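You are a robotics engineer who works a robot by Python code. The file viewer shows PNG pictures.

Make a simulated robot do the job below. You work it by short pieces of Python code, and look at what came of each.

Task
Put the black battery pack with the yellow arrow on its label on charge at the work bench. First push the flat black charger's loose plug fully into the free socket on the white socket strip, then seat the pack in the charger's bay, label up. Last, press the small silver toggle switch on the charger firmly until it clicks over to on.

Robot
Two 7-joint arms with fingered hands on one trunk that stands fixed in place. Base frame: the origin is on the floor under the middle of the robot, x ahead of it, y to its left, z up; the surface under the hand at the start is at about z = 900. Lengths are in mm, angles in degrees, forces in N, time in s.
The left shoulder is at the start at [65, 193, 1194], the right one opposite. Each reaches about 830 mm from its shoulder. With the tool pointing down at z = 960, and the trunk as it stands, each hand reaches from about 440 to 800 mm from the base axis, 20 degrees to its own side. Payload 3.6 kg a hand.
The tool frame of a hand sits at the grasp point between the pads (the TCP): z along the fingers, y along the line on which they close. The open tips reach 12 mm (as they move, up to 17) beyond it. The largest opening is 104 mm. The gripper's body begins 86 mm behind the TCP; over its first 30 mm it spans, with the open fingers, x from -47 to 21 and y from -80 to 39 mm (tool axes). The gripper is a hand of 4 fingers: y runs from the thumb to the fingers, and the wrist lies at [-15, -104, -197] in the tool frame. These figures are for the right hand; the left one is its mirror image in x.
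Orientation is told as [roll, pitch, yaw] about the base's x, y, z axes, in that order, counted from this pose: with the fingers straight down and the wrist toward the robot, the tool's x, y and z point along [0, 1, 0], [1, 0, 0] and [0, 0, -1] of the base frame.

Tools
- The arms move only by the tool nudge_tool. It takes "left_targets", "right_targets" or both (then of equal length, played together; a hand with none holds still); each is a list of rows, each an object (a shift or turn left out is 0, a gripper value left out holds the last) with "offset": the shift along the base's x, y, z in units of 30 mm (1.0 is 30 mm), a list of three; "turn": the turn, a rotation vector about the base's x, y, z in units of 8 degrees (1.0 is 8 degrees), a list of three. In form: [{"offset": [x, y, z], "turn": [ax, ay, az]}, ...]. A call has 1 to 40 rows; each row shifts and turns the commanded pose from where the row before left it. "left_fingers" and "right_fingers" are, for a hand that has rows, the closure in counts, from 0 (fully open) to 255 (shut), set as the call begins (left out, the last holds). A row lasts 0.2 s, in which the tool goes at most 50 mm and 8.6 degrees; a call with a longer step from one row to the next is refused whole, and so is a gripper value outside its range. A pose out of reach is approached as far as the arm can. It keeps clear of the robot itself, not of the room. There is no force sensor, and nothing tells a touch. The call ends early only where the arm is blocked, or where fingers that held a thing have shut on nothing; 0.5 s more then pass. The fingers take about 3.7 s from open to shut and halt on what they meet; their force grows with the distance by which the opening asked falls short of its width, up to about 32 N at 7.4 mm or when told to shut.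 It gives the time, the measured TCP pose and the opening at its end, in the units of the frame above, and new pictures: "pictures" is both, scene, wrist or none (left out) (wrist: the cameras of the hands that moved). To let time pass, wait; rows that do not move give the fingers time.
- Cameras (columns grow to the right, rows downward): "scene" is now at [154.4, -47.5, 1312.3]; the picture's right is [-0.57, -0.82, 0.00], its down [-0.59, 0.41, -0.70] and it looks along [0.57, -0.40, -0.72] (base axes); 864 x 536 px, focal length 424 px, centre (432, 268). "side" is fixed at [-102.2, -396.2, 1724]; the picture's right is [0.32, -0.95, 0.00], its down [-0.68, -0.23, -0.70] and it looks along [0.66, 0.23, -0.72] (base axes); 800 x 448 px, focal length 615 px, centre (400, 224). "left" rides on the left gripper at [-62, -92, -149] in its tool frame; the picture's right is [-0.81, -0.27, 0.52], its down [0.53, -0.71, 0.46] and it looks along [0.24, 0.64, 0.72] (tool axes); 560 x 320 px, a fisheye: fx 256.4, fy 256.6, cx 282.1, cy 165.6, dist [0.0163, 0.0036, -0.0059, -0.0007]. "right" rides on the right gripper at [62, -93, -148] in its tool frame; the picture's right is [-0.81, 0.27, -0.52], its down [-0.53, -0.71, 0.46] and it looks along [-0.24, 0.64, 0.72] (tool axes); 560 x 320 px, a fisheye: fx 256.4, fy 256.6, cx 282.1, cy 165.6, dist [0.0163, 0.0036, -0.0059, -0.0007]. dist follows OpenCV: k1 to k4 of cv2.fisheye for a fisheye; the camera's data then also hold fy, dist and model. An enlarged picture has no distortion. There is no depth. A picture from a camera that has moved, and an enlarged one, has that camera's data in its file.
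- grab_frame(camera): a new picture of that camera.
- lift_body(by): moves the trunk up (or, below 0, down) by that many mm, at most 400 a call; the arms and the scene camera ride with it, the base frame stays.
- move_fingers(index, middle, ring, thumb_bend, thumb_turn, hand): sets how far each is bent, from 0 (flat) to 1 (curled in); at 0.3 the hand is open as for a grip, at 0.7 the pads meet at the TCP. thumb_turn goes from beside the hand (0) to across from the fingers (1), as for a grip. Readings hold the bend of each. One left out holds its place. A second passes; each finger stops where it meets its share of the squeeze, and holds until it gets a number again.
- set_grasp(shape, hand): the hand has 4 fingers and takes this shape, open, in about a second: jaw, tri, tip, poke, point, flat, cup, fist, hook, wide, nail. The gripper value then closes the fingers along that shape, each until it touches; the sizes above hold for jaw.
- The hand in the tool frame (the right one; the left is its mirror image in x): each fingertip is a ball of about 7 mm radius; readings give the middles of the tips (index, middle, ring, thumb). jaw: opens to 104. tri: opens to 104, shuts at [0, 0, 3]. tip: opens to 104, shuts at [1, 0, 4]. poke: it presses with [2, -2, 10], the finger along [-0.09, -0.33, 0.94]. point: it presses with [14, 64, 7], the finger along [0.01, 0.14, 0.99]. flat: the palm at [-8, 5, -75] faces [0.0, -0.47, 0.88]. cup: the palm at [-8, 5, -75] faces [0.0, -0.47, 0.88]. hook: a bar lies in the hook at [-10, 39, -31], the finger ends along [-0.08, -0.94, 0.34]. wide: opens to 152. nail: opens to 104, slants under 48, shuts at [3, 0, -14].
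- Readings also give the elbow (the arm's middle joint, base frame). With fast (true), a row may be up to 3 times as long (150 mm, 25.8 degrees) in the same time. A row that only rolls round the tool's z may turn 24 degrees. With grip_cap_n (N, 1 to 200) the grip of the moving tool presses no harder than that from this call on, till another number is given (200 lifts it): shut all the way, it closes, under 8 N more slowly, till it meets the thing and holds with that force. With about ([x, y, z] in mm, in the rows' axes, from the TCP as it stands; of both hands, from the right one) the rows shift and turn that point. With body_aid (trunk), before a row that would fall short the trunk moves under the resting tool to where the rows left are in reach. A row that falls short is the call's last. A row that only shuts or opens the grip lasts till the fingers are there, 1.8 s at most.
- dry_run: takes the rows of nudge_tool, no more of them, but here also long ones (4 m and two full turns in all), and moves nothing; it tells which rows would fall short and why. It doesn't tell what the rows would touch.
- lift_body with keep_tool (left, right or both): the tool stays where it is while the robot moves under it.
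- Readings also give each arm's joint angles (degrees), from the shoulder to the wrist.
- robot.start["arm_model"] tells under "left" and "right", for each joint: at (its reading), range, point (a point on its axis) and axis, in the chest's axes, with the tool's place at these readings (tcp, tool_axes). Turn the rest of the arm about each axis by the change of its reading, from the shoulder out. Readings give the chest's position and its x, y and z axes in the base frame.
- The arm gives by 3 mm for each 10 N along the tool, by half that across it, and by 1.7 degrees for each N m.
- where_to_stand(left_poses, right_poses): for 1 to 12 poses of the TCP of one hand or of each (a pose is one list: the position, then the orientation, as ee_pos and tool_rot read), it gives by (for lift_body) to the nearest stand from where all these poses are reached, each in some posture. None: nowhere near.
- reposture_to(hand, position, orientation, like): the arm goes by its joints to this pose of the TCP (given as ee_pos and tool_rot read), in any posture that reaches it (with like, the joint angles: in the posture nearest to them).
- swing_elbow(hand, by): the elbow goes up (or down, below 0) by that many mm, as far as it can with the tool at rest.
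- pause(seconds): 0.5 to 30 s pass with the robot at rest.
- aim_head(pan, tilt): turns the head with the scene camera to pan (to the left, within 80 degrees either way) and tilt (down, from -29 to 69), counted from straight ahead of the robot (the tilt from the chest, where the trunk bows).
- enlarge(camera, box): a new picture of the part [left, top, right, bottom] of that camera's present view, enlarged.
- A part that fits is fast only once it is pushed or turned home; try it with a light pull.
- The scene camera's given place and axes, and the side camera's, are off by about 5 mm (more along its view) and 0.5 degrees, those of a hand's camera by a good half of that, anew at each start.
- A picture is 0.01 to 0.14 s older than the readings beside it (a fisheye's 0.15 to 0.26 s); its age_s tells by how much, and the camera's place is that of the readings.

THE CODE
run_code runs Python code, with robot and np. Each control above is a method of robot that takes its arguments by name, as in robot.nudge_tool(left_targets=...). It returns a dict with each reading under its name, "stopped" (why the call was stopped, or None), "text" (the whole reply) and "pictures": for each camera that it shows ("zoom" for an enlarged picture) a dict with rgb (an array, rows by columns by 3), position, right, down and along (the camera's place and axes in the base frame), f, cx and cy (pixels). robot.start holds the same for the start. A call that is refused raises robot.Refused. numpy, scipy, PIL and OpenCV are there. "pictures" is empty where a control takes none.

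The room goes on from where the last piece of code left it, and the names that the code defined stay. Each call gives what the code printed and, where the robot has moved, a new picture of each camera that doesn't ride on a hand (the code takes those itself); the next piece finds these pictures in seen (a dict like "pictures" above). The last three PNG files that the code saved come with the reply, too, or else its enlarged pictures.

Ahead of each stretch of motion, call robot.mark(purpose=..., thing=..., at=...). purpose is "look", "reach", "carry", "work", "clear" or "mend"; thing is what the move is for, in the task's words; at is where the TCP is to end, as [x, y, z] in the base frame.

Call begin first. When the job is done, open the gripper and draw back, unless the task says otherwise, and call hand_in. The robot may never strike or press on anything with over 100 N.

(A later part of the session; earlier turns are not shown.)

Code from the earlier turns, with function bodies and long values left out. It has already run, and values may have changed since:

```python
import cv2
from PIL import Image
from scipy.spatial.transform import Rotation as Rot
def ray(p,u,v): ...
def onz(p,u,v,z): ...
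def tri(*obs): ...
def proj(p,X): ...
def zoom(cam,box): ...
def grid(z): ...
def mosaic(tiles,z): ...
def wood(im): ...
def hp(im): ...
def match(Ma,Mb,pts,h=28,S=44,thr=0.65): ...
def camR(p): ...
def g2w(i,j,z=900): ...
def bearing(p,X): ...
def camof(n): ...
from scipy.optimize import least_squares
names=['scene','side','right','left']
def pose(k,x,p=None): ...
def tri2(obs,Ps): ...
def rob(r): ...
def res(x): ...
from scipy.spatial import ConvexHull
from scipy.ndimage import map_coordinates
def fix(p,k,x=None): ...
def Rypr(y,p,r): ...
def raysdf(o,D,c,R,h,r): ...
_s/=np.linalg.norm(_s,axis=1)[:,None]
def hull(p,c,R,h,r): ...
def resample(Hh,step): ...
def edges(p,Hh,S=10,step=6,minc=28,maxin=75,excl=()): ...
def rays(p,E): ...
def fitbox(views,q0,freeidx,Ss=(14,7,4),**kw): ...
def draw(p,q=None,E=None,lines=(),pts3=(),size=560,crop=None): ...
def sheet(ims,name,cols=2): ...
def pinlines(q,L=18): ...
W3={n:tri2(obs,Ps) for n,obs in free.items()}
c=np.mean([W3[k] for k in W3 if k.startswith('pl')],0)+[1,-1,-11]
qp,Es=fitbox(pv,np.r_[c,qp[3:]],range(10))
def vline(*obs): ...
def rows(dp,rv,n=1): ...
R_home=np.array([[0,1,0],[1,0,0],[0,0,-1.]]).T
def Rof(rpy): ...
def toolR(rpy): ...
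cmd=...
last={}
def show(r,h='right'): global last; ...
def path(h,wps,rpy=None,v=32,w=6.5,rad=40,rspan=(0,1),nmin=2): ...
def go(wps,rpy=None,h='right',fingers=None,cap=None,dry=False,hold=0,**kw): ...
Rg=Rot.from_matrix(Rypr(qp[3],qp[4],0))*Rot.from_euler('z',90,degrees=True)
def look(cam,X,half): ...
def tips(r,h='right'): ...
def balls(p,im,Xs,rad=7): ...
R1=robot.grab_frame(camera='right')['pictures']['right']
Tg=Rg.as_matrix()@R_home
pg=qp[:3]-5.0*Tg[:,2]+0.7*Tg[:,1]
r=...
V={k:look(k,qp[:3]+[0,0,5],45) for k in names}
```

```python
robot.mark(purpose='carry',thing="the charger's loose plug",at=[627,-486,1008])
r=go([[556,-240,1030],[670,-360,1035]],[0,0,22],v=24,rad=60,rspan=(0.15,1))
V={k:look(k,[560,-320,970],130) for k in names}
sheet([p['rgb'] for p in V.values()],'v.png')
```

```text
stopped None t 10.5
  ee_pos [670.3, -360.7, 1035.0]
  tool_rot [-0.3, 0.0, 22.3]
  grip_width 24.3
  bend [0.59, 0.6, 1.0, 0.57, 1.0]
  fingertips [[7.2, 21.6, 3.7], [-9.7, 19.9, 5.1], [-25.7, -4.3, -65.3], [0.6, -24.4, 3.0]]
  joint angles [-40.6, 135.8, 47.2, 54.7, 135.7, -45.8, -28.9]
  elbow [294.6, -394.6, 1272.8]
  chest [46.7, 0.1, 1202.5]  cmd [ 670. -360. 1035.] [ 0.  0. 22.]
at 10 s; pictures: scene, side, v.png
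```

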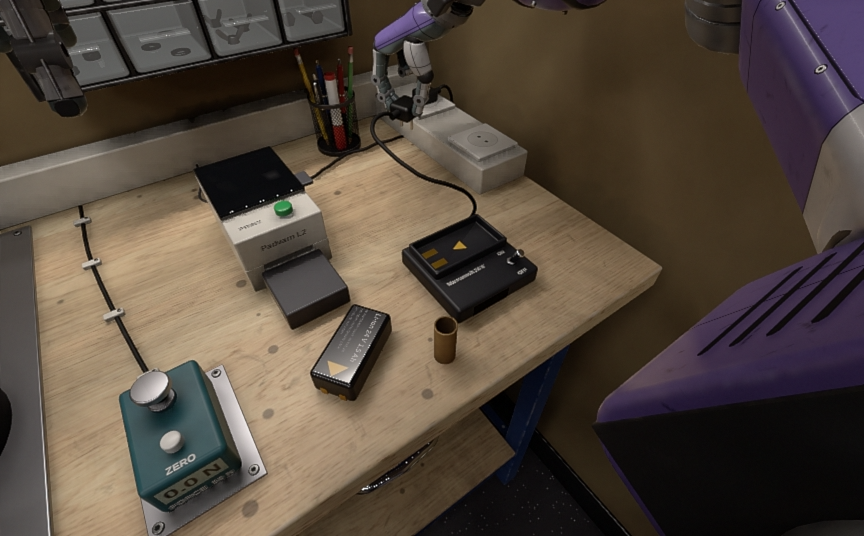

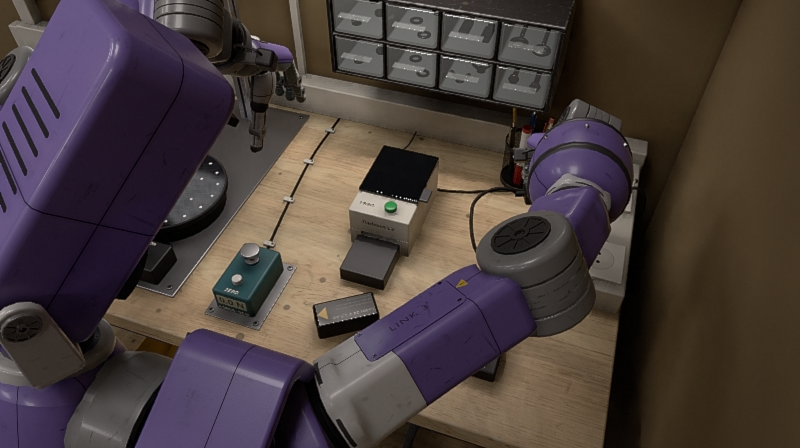

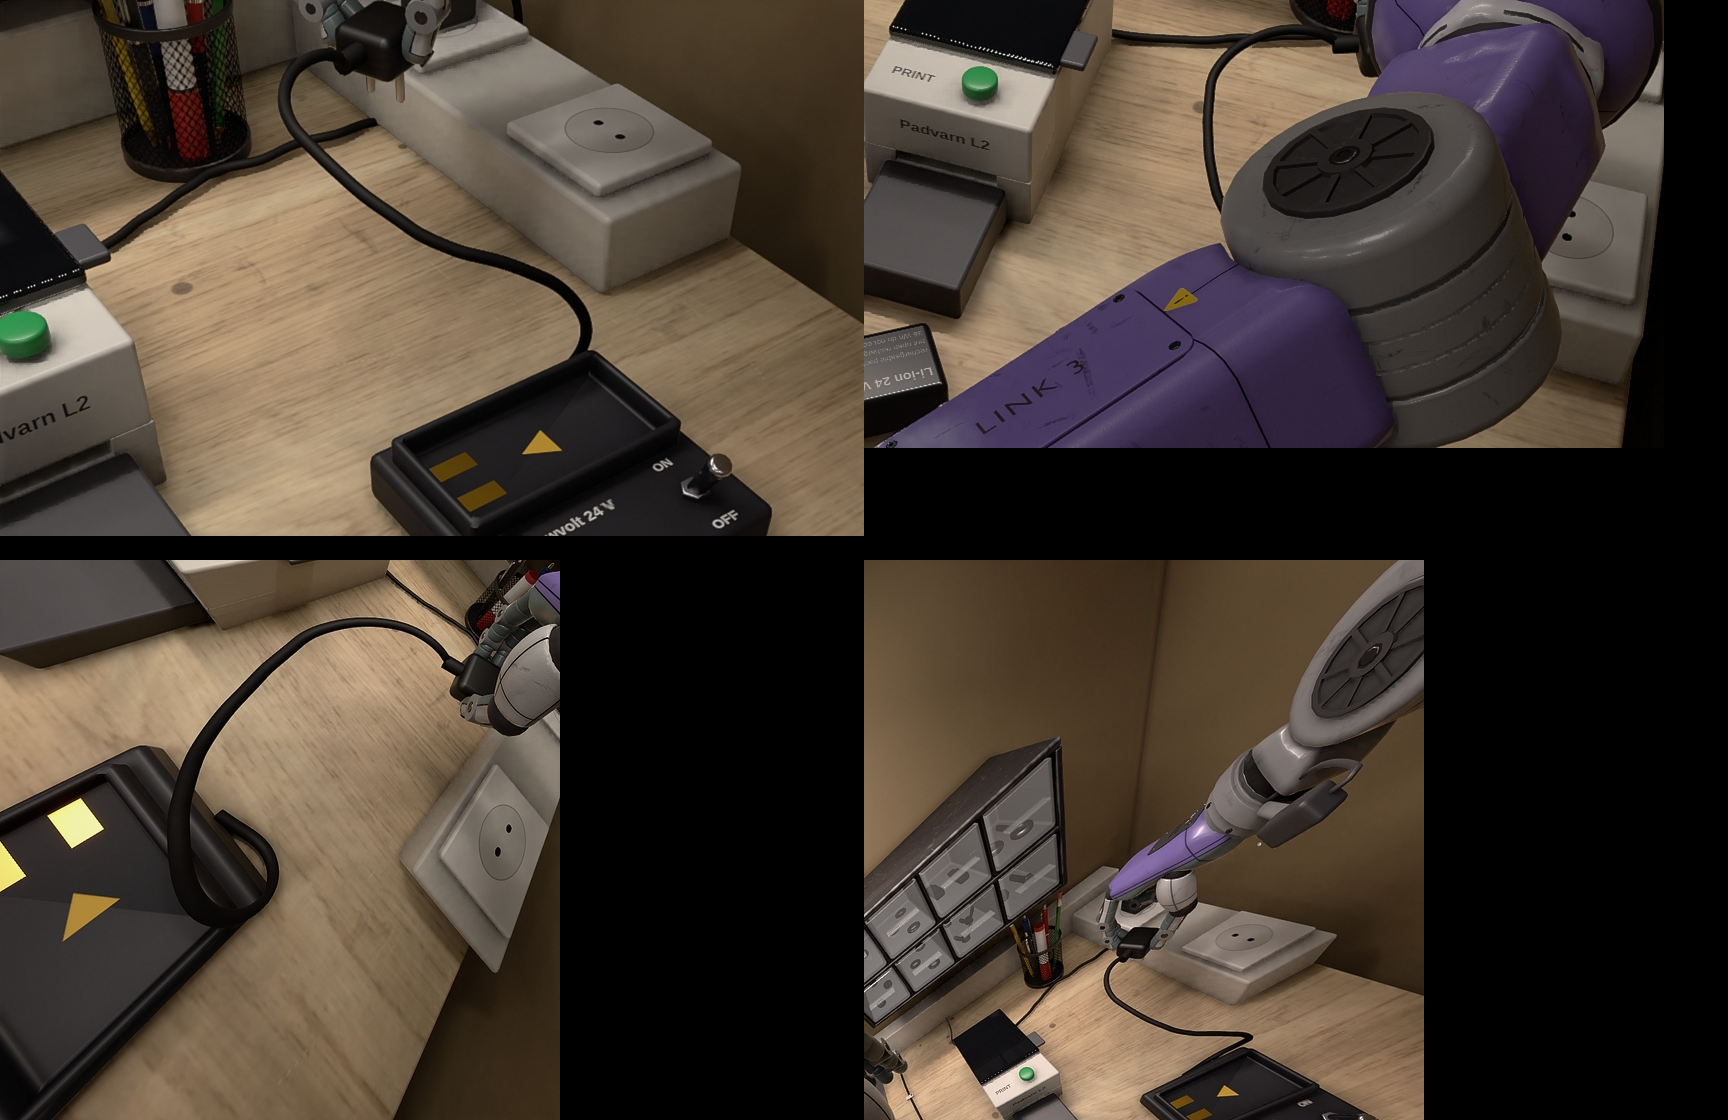

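```python
r2=last
S2={k:look(k,[626,-486,960],28) for k in names}
def holes(p,Xs):
    g=cv2.cvtColor(p['rgb'],cv2.COLOR_RGB2GRAY).astype(float);out=[]
    for X in Xs:
        u=proj(p,X)[0];bg=np.median(g[max(0,int(u[1])-50):int(u[1])+50,max(0,int(u[0])-50):int(u[0])+50])
        n,lab,st,cen=cv2.connectedComponentsWithStats((g<bg*0.55).astype(np.uint8))
        ok=[i for i in range(1,n) if 40<st[i,4]<8000];i=min(ok,key=lambda i:np.linalg.norm(cen[i]-u));out.append(cen[i]+.5)
    return out
Hs={k:holes(p,[W3['h1'],W3['h2']]) for k,p in S2.items()}
for k in Hs: print(k,Hs[k],[onz(S2[k],*u,960) for u in Hs[k]])
for i in (0,1): print(tri(*[(S2[k],*Hs[k][i]) for k in ['scene','right','left']]))
sheet([draw(p,pts3=[W3['h1'],W3['h2']]) for p in S2.values()],'s.png')
Tt=toolR(r2['right_tool_rot']);c=np.array(r2['right_ee_pos'])+Tt@[0,-3,6]
V2={k:look(k,c-[0,0,8],36) for k in ['scene','right','left']}
q=np.r_[c,22.3-90,0,-3,qp[6:]]
sheet([draw(p,q,lines=pinlines(q,20)) for p in V2.values()],'v.png')
B2={k:look(k,[462,-315,935],62) for k in ['scene','right','left']}
sheet([p['rgb'] for p in B2.values()],'b.png')
```

```text
Traceback (most recent call last):
  File "code17", line 3, in <module>
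    S2={k:look(k,[626,-486,960],28) for k in names}
          ~~~~^^^^^^^^^^^^^^^^^^^^^
  File "code14", line 6, in look
    return fix(zoom(cam,[max(0,u[0]-sx),max(0,u[1]-s),min(w,u[0]+sx),min(h,u[1]+s)]),cam)
               ~~~~^^^^^^^^^^^^^^^^^^^^^^^^^^^^^^^^^^^^^^^^^^^^^^^^^^^^^^^^^^^^^^^^^
  File "code2", line 29, in zoom
    return robot.enlarge(camera=cam,box=[int(round(b)) for b in box])['pictures']['zoom']
           ~~~~~~~~~~~~~^^^^^^^^^^^^^^^^^^^^^^^^^^^^^^^^^^^^^^^^^^^^^
Refused: 331 is not a number from 0 to 320
at 10 s; pictures: 109_zoom.png, 111_zoom.png
```

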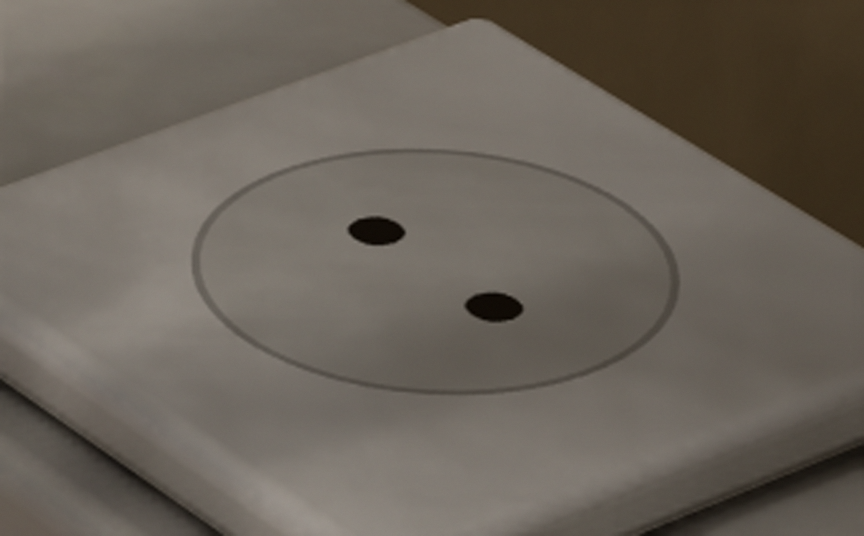

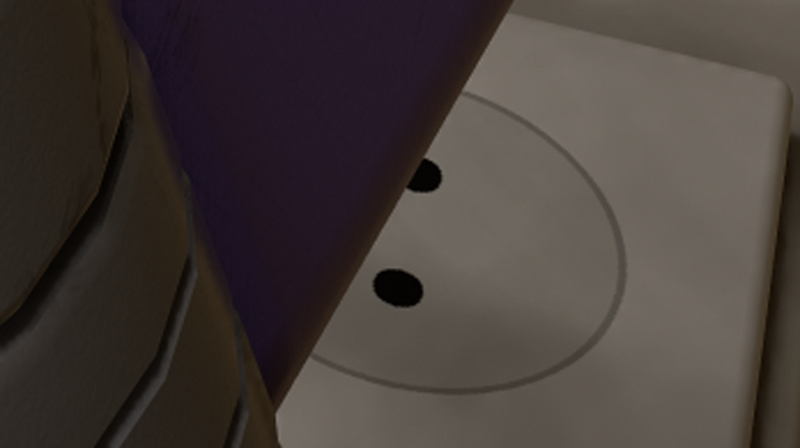

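```python
S2={k:look(k,[626,-486,960],28) for k in ['scene','side','left']};S2['right']=V['right']
def holes(p,Xs):
    g=cv2.cvtColor(p['rgb'],cv2.COLOR_RGB2GRAY).astype(float);out=[]
    for X in Xs:
        u=proj(p,X)[0];bg=np.median(g[max(0,int(u[1])-50):int(u[1])+50,max(0,int(u[0])-50):int(u[0])+50])
        n,lab,st,cen=cv2.connectedComponentsWithStats((g<bg*0.55).astype(np.uint8))
        ok=[i for i in range(1,n) if 15<st[i,4]<8000];i=min(ok,key=lambda i:np.linalg.norm(cen[i]-u));out.append(cen[i]+.5)
    return out
Hs={k:holes(p,[W3['h1'],W3['h2']]) for k,p in S2.items()}
for k in Hs: print(k,Hs[k],[onz(S2[k],*u,960) for u in Hs[k]])
for i in (0,1): print(tri(*[(S2[k],*Hs[k][i]) for k in ['scene','right','left']]))
print(tri(*[(S2[k],*Hs[k][1]) for k in ['scene','side','left']]))
Tt=toolR(r2['right_tool_rot']);c=np.array(r2['right_ee_pos'])+Tt@[0,-3,6]
V2={k:look(k,c-[0,0,8],36) for k in ['scene','right','left']}
q=np.r_[c,22.3-90,0,-3,qp[6:]]
sheet([draw(p,q,lines=pinlines(q,20)) for p in V2.values()],'v.png')
B2={k:look(k,[462,-315,935],62) for k in ['scene','left']}
sheet([p['rgb'] for p in B2.values()],'b.png')
```

```text
scene [array([376.53, 231.24]), array([494.3 , 307.29])] [array([ 635.05, -485.96,  960.  ]), array([ 615.99, -485.93,  960.  ])]
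side [array([425.61, 177.51]), array([398.07, 288.22])] [array([ 634.75, -487.28,  960.  ]), array([ 615.99, -486.24,  960.  ])]
left [array([198.09, 275.87]), array([311.14, 308.57])] [array([ 635.02, -486.17,  960.  ]), array([ 615.99, -486.14,  960.  ])]
right [array([508.73, 268.76]), array([497.85, 291.94])] [array([ 636.89, -486.83,  960.  ]), array([ 617.9, -486.9,  960. ])]
(array([ 636.82, -487.84,  958.44]), [0.2, 0.6, 0.8])
(array([ 617.78, -487.95,  958.32]), [0.3, 0.5, 0.8])
(array([ 616.13, -486.22,  959.85]), [0.1, 0.0, 0.1])
at 10 s; pictures: v.png, b.png
```

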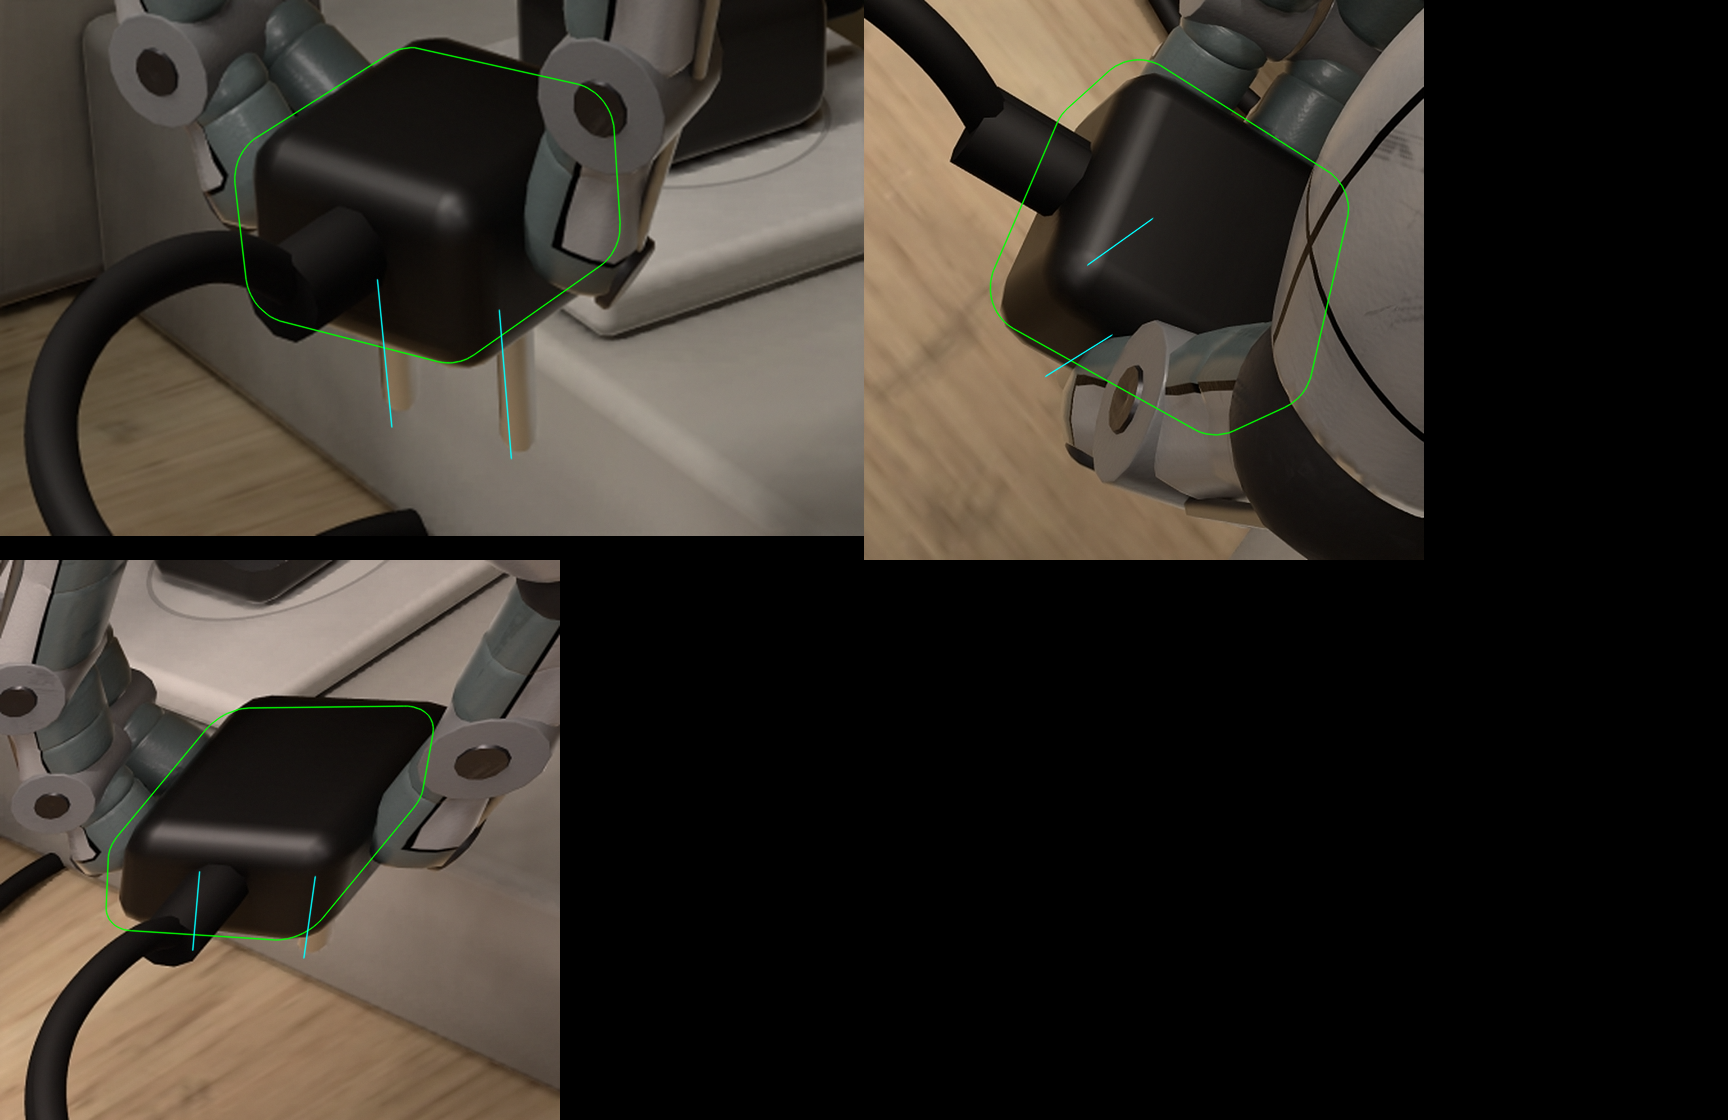

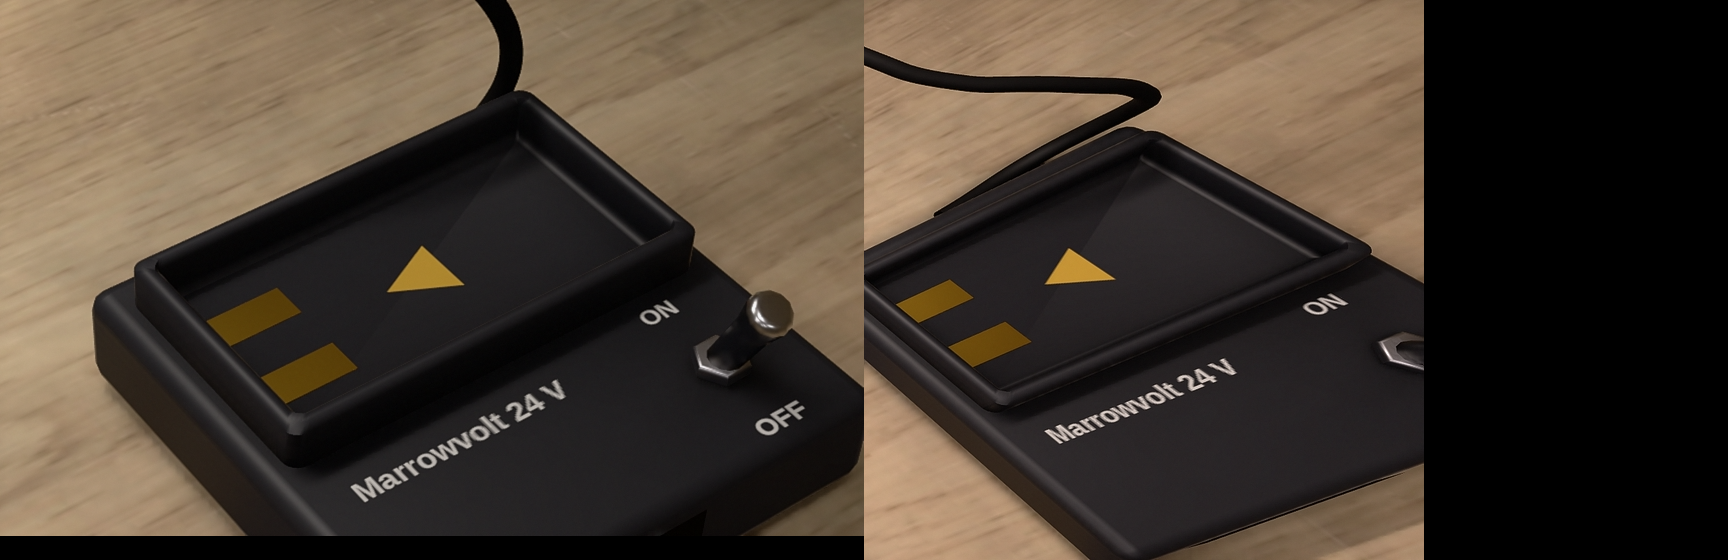

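```python
HOLE=np.array([[635.03,-486.1,960],[616.0,-486.1,960]]);SC=HOLE.mean(0)
def pinout(p,im,q,L=19,r=2.35):
    R=Rypr(*q[3:6]);a=np.linspace(0,2*np.pi,40)
    for s in(-1,1):
        Pn=np.vstack([np.stack([rr*np.cos(a),s*9.5+rr*np.sin(a),np.full(40,z)],1) for z,rr in[(-12,r),(-12-L+1,r),(-12-L,r-1)]])
        uv=proj(p,Pn@R.T+q[:3]);cv2.polylines(im,[np.round((uv[ConvexHull(uv).vertices]-.5)*16).astype(np.int32)],True,(0,255,255),1,cv2.LINE_AA,4)
    return im
q=np.r_[c+[-0.5,-2,0],22.3-90,0,-4,qp[6:]]
vs=[(V2['scene'],[(230,225,330,345),(515,0,700,300)]),(V2['left'],[(140,345,230,410),(365,145,560,310)]),(V2['right'],[(130,120,215,220),(440,150,560,560),(205,330,560,560)])]
q2,Es=fitbox(vs[:2],q,range(6),minc=15,maxin=70)
q2r,Er=fitbox(vs[2:],q2,range(3),minc=15,maxin=110)
q2a,Ea=fitbox(vs,q2,range(6),minc=15,maxin=90)
sheet([pinout(p,draw(p,qq,E),qq) for (p,_),E,qq in zip(vs,Es+Er,[q2,q2,q2r])],'v.png')
print(Tt.T@(q2[:3]-r2['right_ee_pos']),Tt.T@(q2r[:3]-r2['right_ee_pos']))
```

```text
fit [ 666.05 -363.78 1029.55  -68.73   -1.63    0.54   19.88   17.84   11.85
    5.97] med 0.054 [105, 98]
fit [ 667.29 -364.41 1029.33  -68.73   -1.63    0.54   19.88   17.84   11.85
    5.97] med 0.036 [72]
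fit [ 667.42 -364.45 1028.77  -68.53   -1.29    1.16   19.88   17.84   11.85
    5.97] med 0.091 [104, 92, 73]
[-1.2  -5.1   5.45] [-2.26 -4.2   5.68]
at 10 s; pictures: v.png
```

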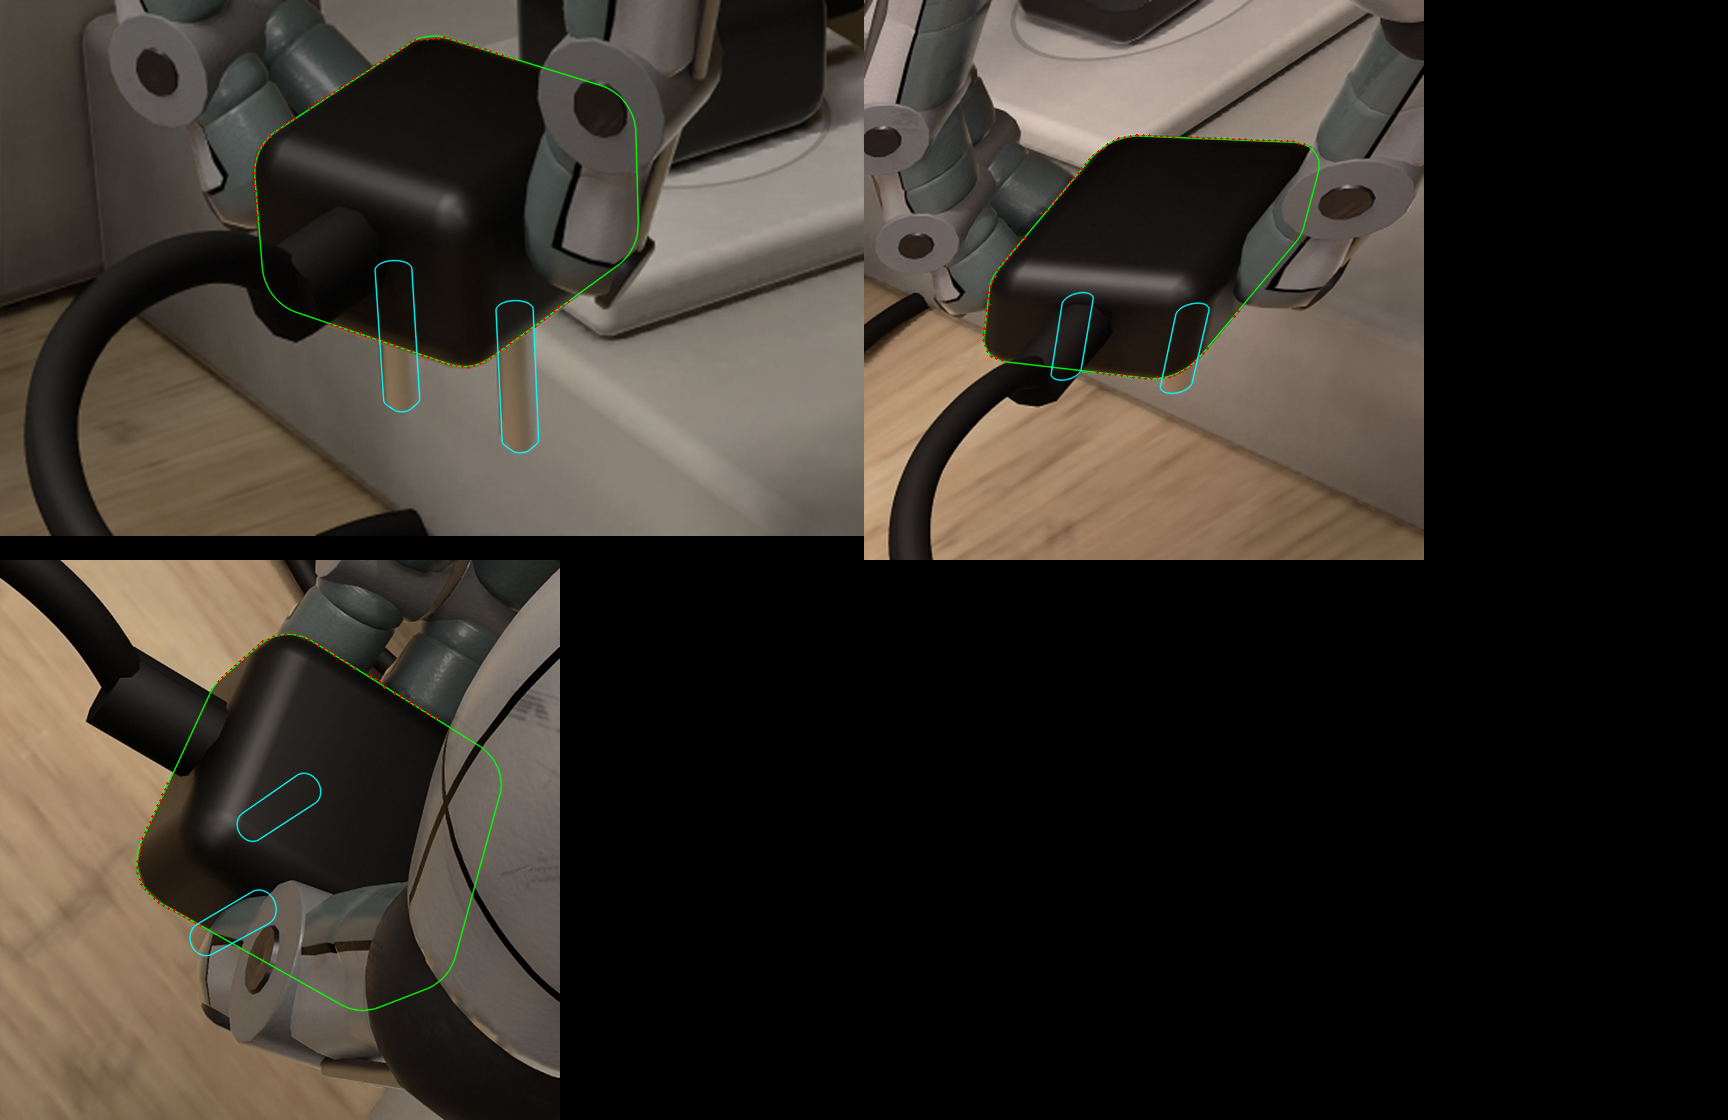

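```python
def target(q,r,cgoal,Rgoal,h='right'):
    dR=Rot.from_matrix(Rgoal@Rypr(*q[3:6]).T)
    return np.array(cgoal)-dR.apply(q[:3]-np.array(r[h+'_ee_pos'])), dR*Rof(r[h+'_tool_rot'])
pt,Rt=target(q2,r2,SC+[0,0,31+7],Rypr(-90,0,0));print(pt,Rt.as_euler('xyz',degrees=True))
robot.mark(purpose='carry',thing="the charger's loose plug",at=pt.tolist())
r3=go([pt+[3,0,26],pt],Rt,v=20,rad=30,rspan=(0,0.85))
def predict(q,ra,rb,h='right'):
    dR=Rof(rb[h+'_tool_rot'])*Rof(ra[h+'_tool_rot']).inv()
    c=np.array(rb[h+'_ee_pos'])+dR.apply(q[:3]-np.array(ra[h+'_ee_pos']))
    e=Rot.from_matrix(dR.as_matrix()@Rypr(*q[3:6])).as_euler('xyz',degrees=True)
    return np.r_[c,e[::-1],q[6:]]
q=predict(q2,r2,r3);print(q)
V3={k:look(k,SC+[0,0,24],38) for k in ['scene','left','right']}
sheet([pinout(p,draw(p,q,pts3=HOLE),q) for p in V3.values()],'v.png')
```

```text
[ 630.65 -484.93 1003.43] [1.34 0.51 1.03]
stopped None t 13.0
  ee_pos [631.1, -484.1, 1003.5]
  tool_rot [1.2, 0.3, 0.9]
  grip_width 23.0
  bend [0.6, 0.59, 1.0, 0.58, 1.0]
  fingertips [[9.9, 19.2, 4.3], [-9.7, 20.5, 4.3], [-25.7, -4.3, -65.3], [-2.1, -23.8, 2.8]]
  joint angles [-38.8, 125.9, 39.9, 55.0, 130.4, -40.3, -15.9]
  elbow [252.0, -432.2, 1257.8]
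  chest [46.7, 0.1, 1202.5]  cmd [ 630.65 -484.93 1003.43] [1.34 0.51 1.03]
[ 625.99 -485.27  998.05  -90.13   -0.14    0.21   19.88   17.84   11.85
    5.97]
at 13 s; pictures: scene, side, v.png
```

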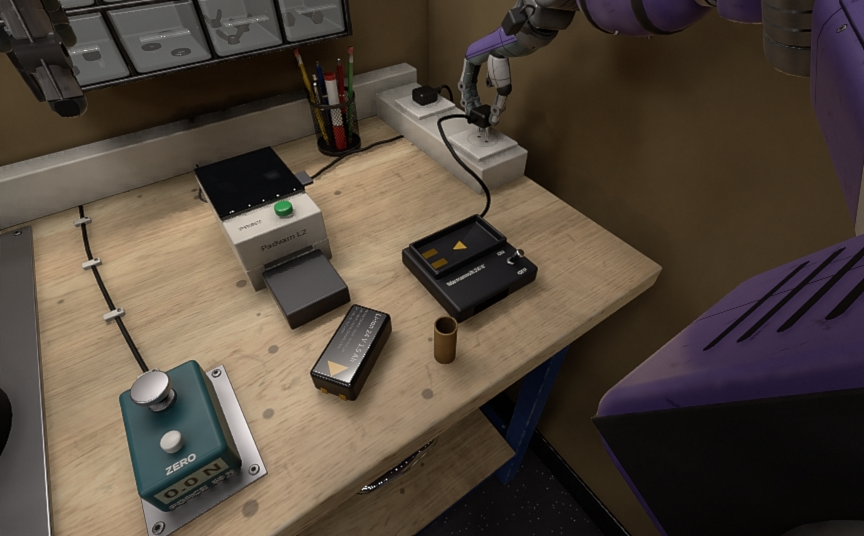

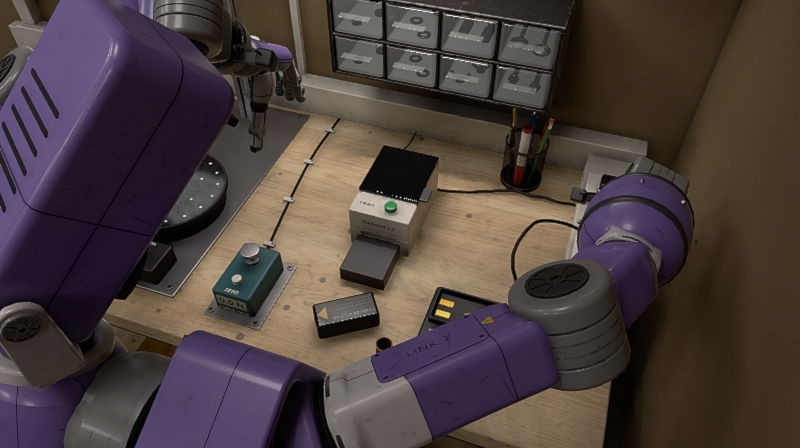

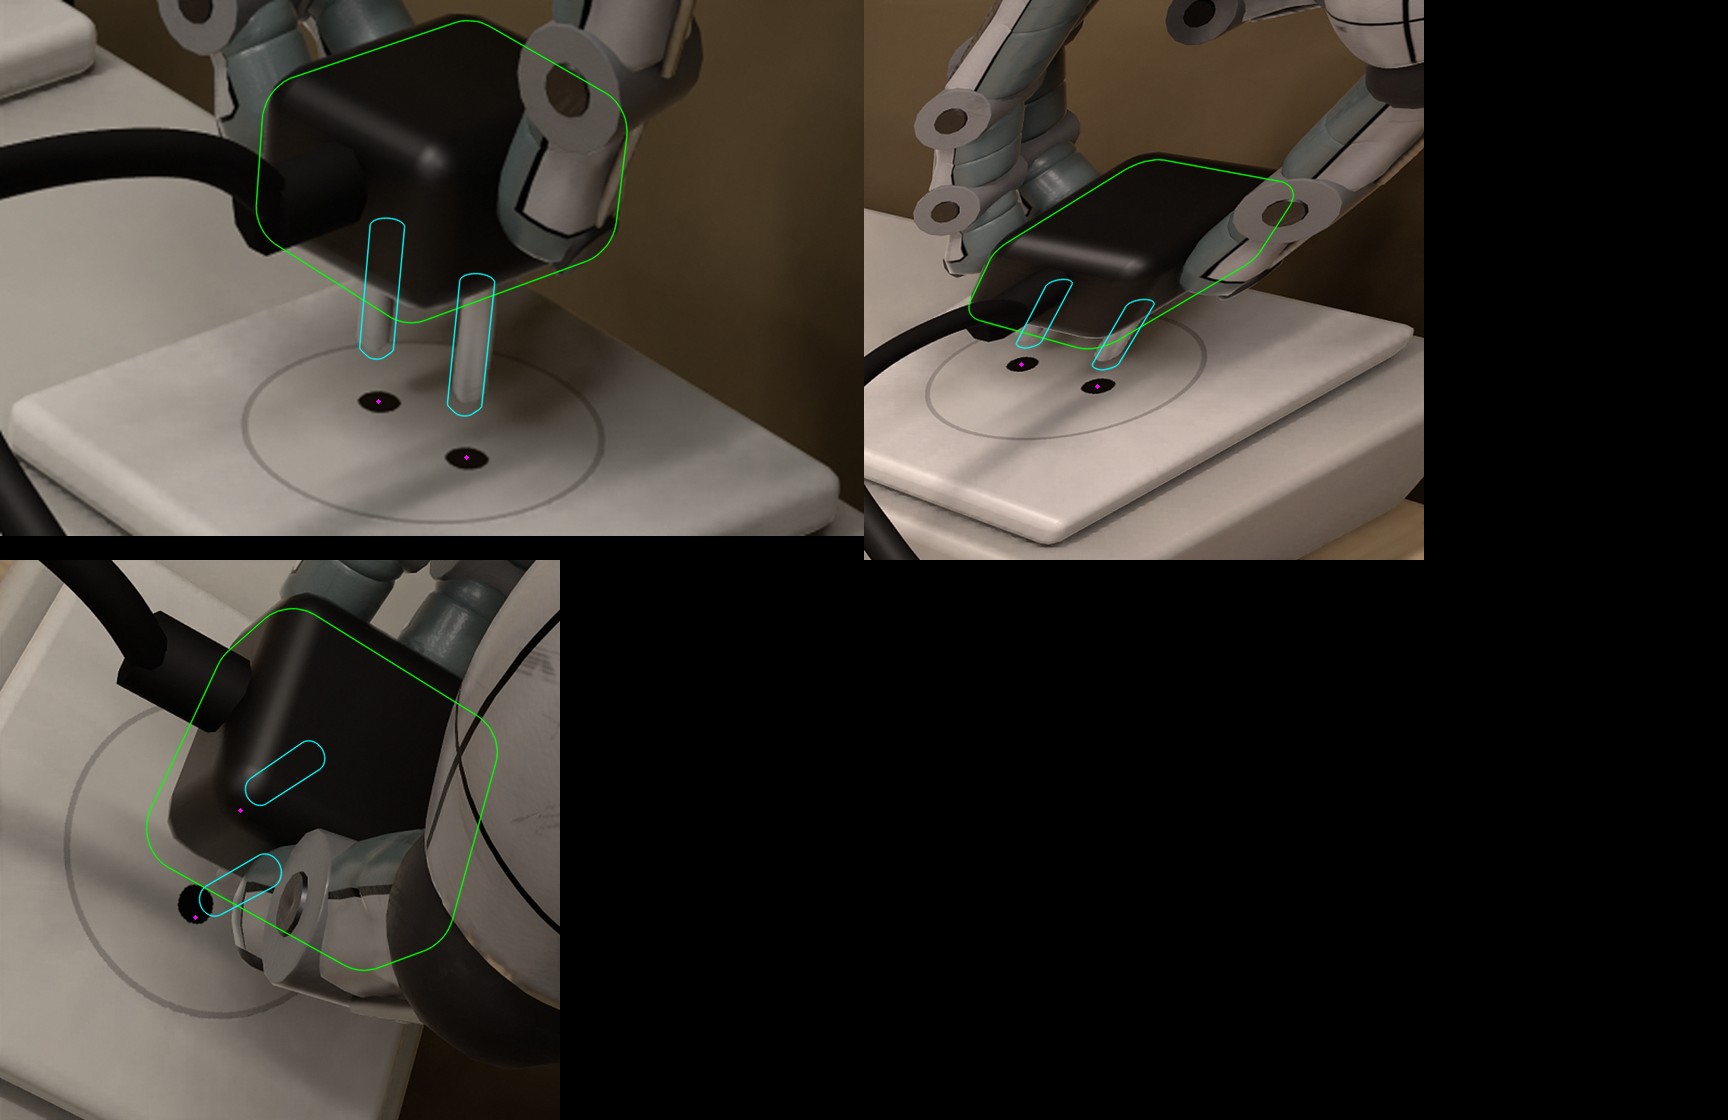

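```python
def ringpts(p,rad=24,S=16):
    g=cv2.GaussianBlur(cv2.cvtColor(p['rgb'],cv2.COLOR_RGB2GRAY).astype(np.float32),(0,0),1.2)
    a=np.linspace(0,2*np.pi,200,endpoint=False);Q,N=resample(proj(p,SC+rad*np.stack([np.cos(a),np.sin(a),0*a],1)),8);out=[];ts=np.arange(-S-6,S+6.01,.25)
    for q,n in zip(Q,N):
        L=q+ts[:,None]*n;v=map_coordinates(g,[L[:,1]-.5,L[:,0]-.5],order=1)
        d=np.zeros_like(v);d[24:-24]=np.minimum(v[48:],v[:-48])-v[24:-24];i=d.argmax()
        if d[i]>8 and v[i]>55 and abs(v[i+24]-v[i-24])<14 and v.min()>50:
            j=i-6+v[i-6:i+7].argmin();out.append(L[j])
    return np.array(out)
def planehit(o,D,z): return o+D*((z-o[2])/D[:,2])[:,None]
for k,p in V3.items():
    E=ringpts(p);X=planehit(p['position'],rays(p,E),960)
    s=least_squares(lambda y:np.linalg.norm(X[:,:2]-y[:2],axis=1)-y[2],[625,-486,24],loss='cauchy',f_scale=.15);print(k,len(E),s.x,np.median(abs(s.fun)),onz(p,*holes(p,HOLE[1:])[0],960))
def register(p,rad,fixz=False):
    E=ringpts(p);D=rays(p,E)
    s=least_squares(lambda y:np.r_[np.linalg.norm(planehit(p['position']+np.r_[y[:2],0 if fixz else y[2]],D,960)[:,:2]-SC[:2],axis=1)-rad,y[2]*0.02],[0,0,0],loss='cauchy',f_scale=.15)
    q=dict(p);q['position']=p['position']+s.x;print('reg',s.x,len(E));return q
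```

```text
scene 61 [ 625.26 -485.99   24.87] 0.03576015706527613 [ 615.71 -486.01  960.  ]
left 37 [ 625.49 -486.24   24.9 ] 0.03849853364141609 [ 615.89 -486.22  960.  ]
right 64 [ 627.34 -485.28   24.77] 0.031067900415386873 [ 617.79 -485.28  960.  ]
at 13 s; pictures: none, as the robot has not moved
```

```python
G3={k:register(p,24.88,fixz=(k!='right')) for k,p in V3.items()}
EX={'scene':[(225,135,310,260),(495,20,700,280)],'left':[(95,295,175,345),(312,150,560,305)],'right':[(190,85,255,175),(440,120,560,560),(228,270,560,560)]}
vs=[(G3[k],EX[k]) for k in G3]
q=predict(q2,r2,r3);q[:3]+=[0,-1,1];q[4]+=2
q3,Es=fitbox(vs,q,range(6),Ss=(20,12,7,4),minc=12,maxin=85)
q3b,_=fitbox(vs[:2],q3,range(6),Ss=(4,),minc=12,maxin=85)
def pintips(q,L=19): 
    R=Rypr(*q[3:6]);return np.array([q[:3]+R@[0,s*9.5,-12-L] for s in(1,-1)])
print(pintips(q3)-HOLE,pintips(q3b)-HOLE)
def gam(p,g=0.65):
    q=dict(p);q['rgb']=(255*(p['rgb']/255.)**g).astype(np.uint8);return q
sheet([pinout(p,draw(gam(p),q3,E,pts3=HOLE),q3) for (p,_),E in zip(vs,Es)],'v.png')
```

```text
reg [ 0.25 -0.1   0.  ] 61
reg [0.03 0.12 0.  ] 37
reg [-2.18 -0.58  0.81] 64
fit [ 627.9  -487.23  998.59  -87.14    1.56   -1.36   19.88   17.84   11.85
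    5.97] med 0.103 [78, 69, 73]
fit [ 628.57 -488.23  997.9   -87.67    1.74   -0.44   19.88   17.84   11.85
    5.97] med 0.101 [76, 68]
[[ 1.58  0.16  7.38]
 [ 1.64 -0.8   7.83]] [[ 2.76 -0.81  6.84]
 [ 2.8  -1.59  6.98]]
at 13 s; pictures: v.png
```

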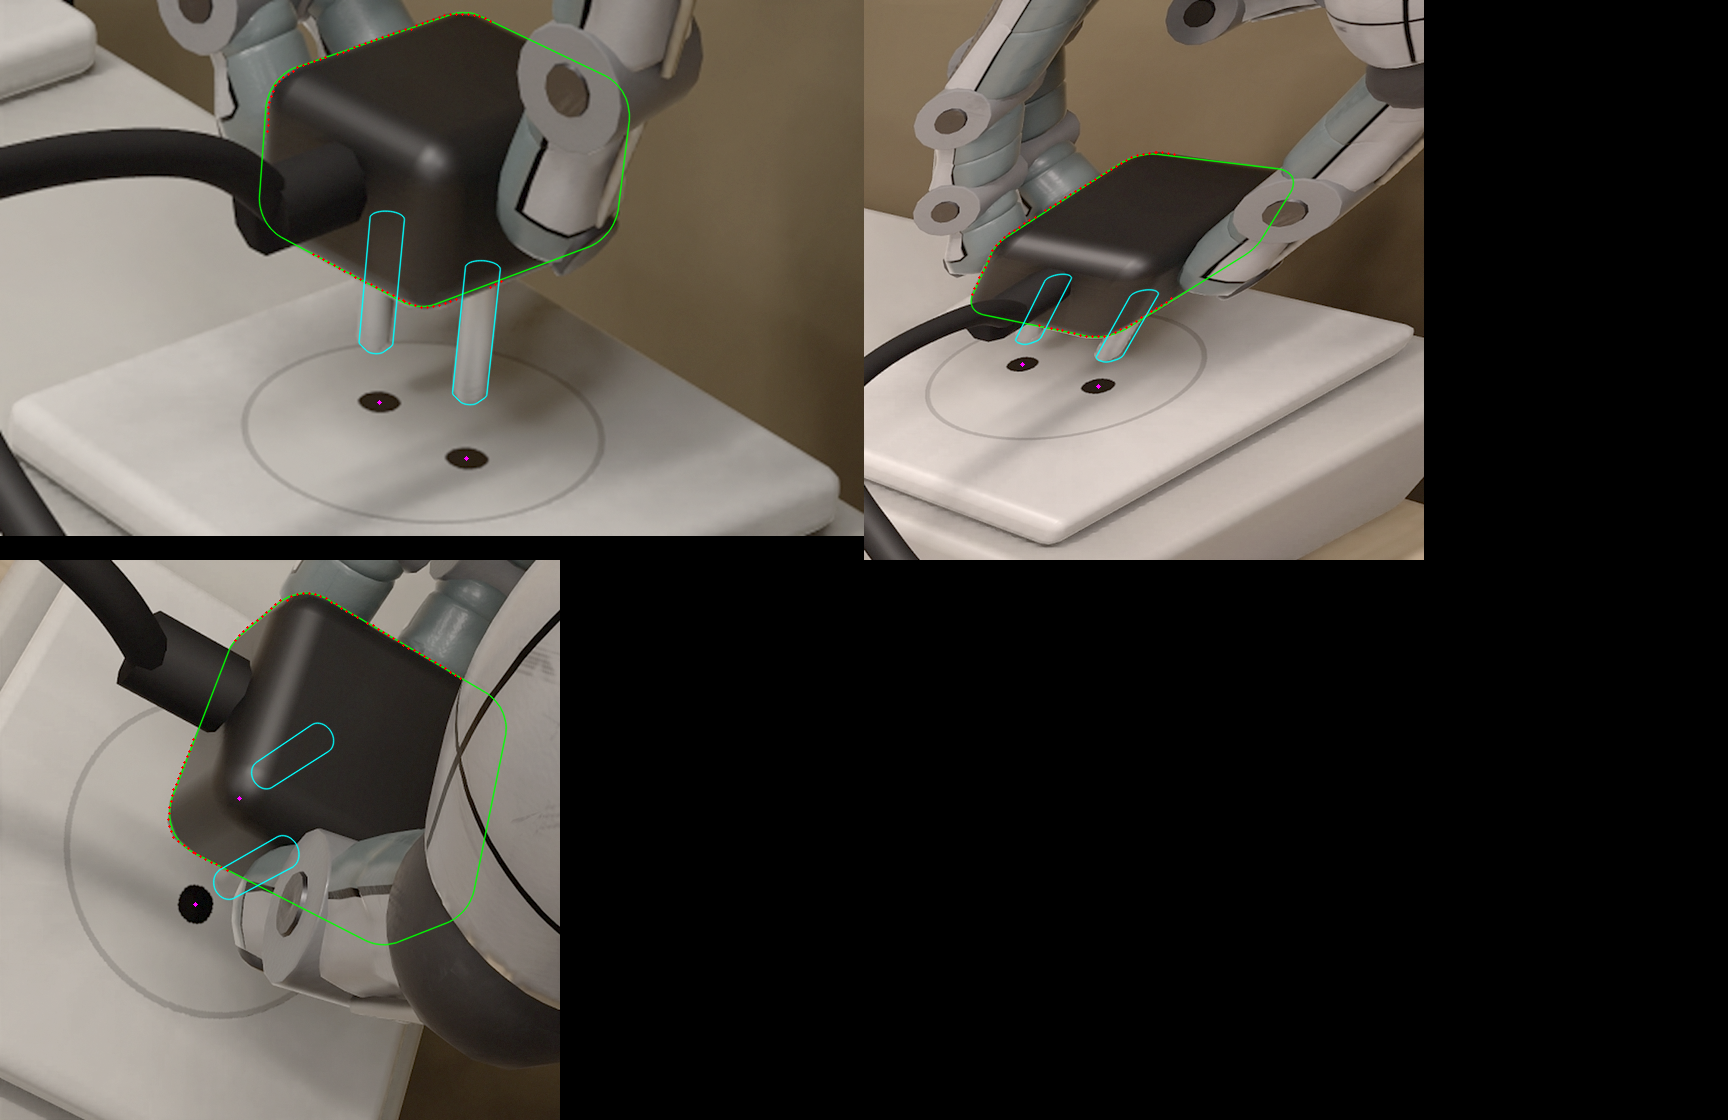

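```python
def correct(q,r,cgoal,Rgoal,h='right'):
    pt,Rt=target(q,r,cgoal,Rgoal,h)
    return cmd[h][0]+pt-np.array(r[h+'_ee_pos']), Rt*Rof(r[h+'_tool_rot']).inv()*cmd[h][1]
U3={k:proj(G3[k],q3[:3])[0] for k in G3};F3={k:G3[k]['f'] for k in G3}
def measure_plug(q,Ss=(20,12,7,4),dz=None):
    Vv={k:look(k,SC+[0,0,(q[2]-960-14) if dz is None else dz],38) for k in ['scene','left','right']}
    G={k:register(p,24.88,fixz=(k!='right')) for k,p in Vv.items()};vs=[]
    for k in G:
        u=proj(G[k],q[:3])[0];s=G[k]['f']/F3[k]
        vs.append((G[k],[tuple((np.array(b)-np.tile(U3[k],2))*s+np.tile(u,2)) for b in EX[k]]))
    qq,Es=fitbox(vs,q,range(6),Ss=Ss,minc=12,maxin=85)
    print('pin tips - holes',pintips(qq)-HOLE)
    sheet([pinout(p,draw(gam(p),qq,E,pts3=HOLE),qq) for (p,_),E in zip(vs,Es)],'v.png')
    sheet([gam(p)['rgb'] for p,_ in vs],'w.png')
    return qq,vs
pt,Rt=correct(q3,r3,SC+[0,0,31+1.8],Rypr(-90,0,0))
robot.mark(purpose='work',thing="the plug into the free socket",at=(pt-[0,0,21]).tolist())
r4=go([pt],Rt,v=3,w=1.5)
q4,vs4=measure_plug(predict(q3,r3,r4))
```

```text
stopped None t 14.2
  ee_pos [628.1, -483.4, 995.9]
  tool_rot [0.0, -0.9, -1.7]
  grip_width 23.3
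  bend [0.6, 0.59, 1.0, 0.58, 1.0]
  fingertips [[9.2, 19.5, 4.0], [-9.7, 20.5, 4.3], [-25.7, -4.3, -65.3], [-2.1, -23.8, 2.8]]
  joint angles [-35.3, 125.1, 34.7, 61.2, 125.3, -34.6, -7.8]
  elbow [244.1, -438.7, 1264.5]
  chest [46.7, 0.2, 1202.5]  cmd [ 628.3  -483.83  997.64] [-0.17 -0.9  -1.84]
reg [ 0.26 -0.17  0.  ] 66
reg [-0.13  0.2   0.  ] 31
reg [-1.75  0.5  -0.43] 54
fit [ 624.93 -487.4   990.95  -88.17    0.43    1.13   19.88   17.84   11.85
    5.97] med 0.109 [87, 66, 71]
pin tips - holes [[-0.   -0.74  0.15]
 [ 0.04 -1.35 -0.23]]
at 14 s; pictures: scene, side, v.png, w.png
```

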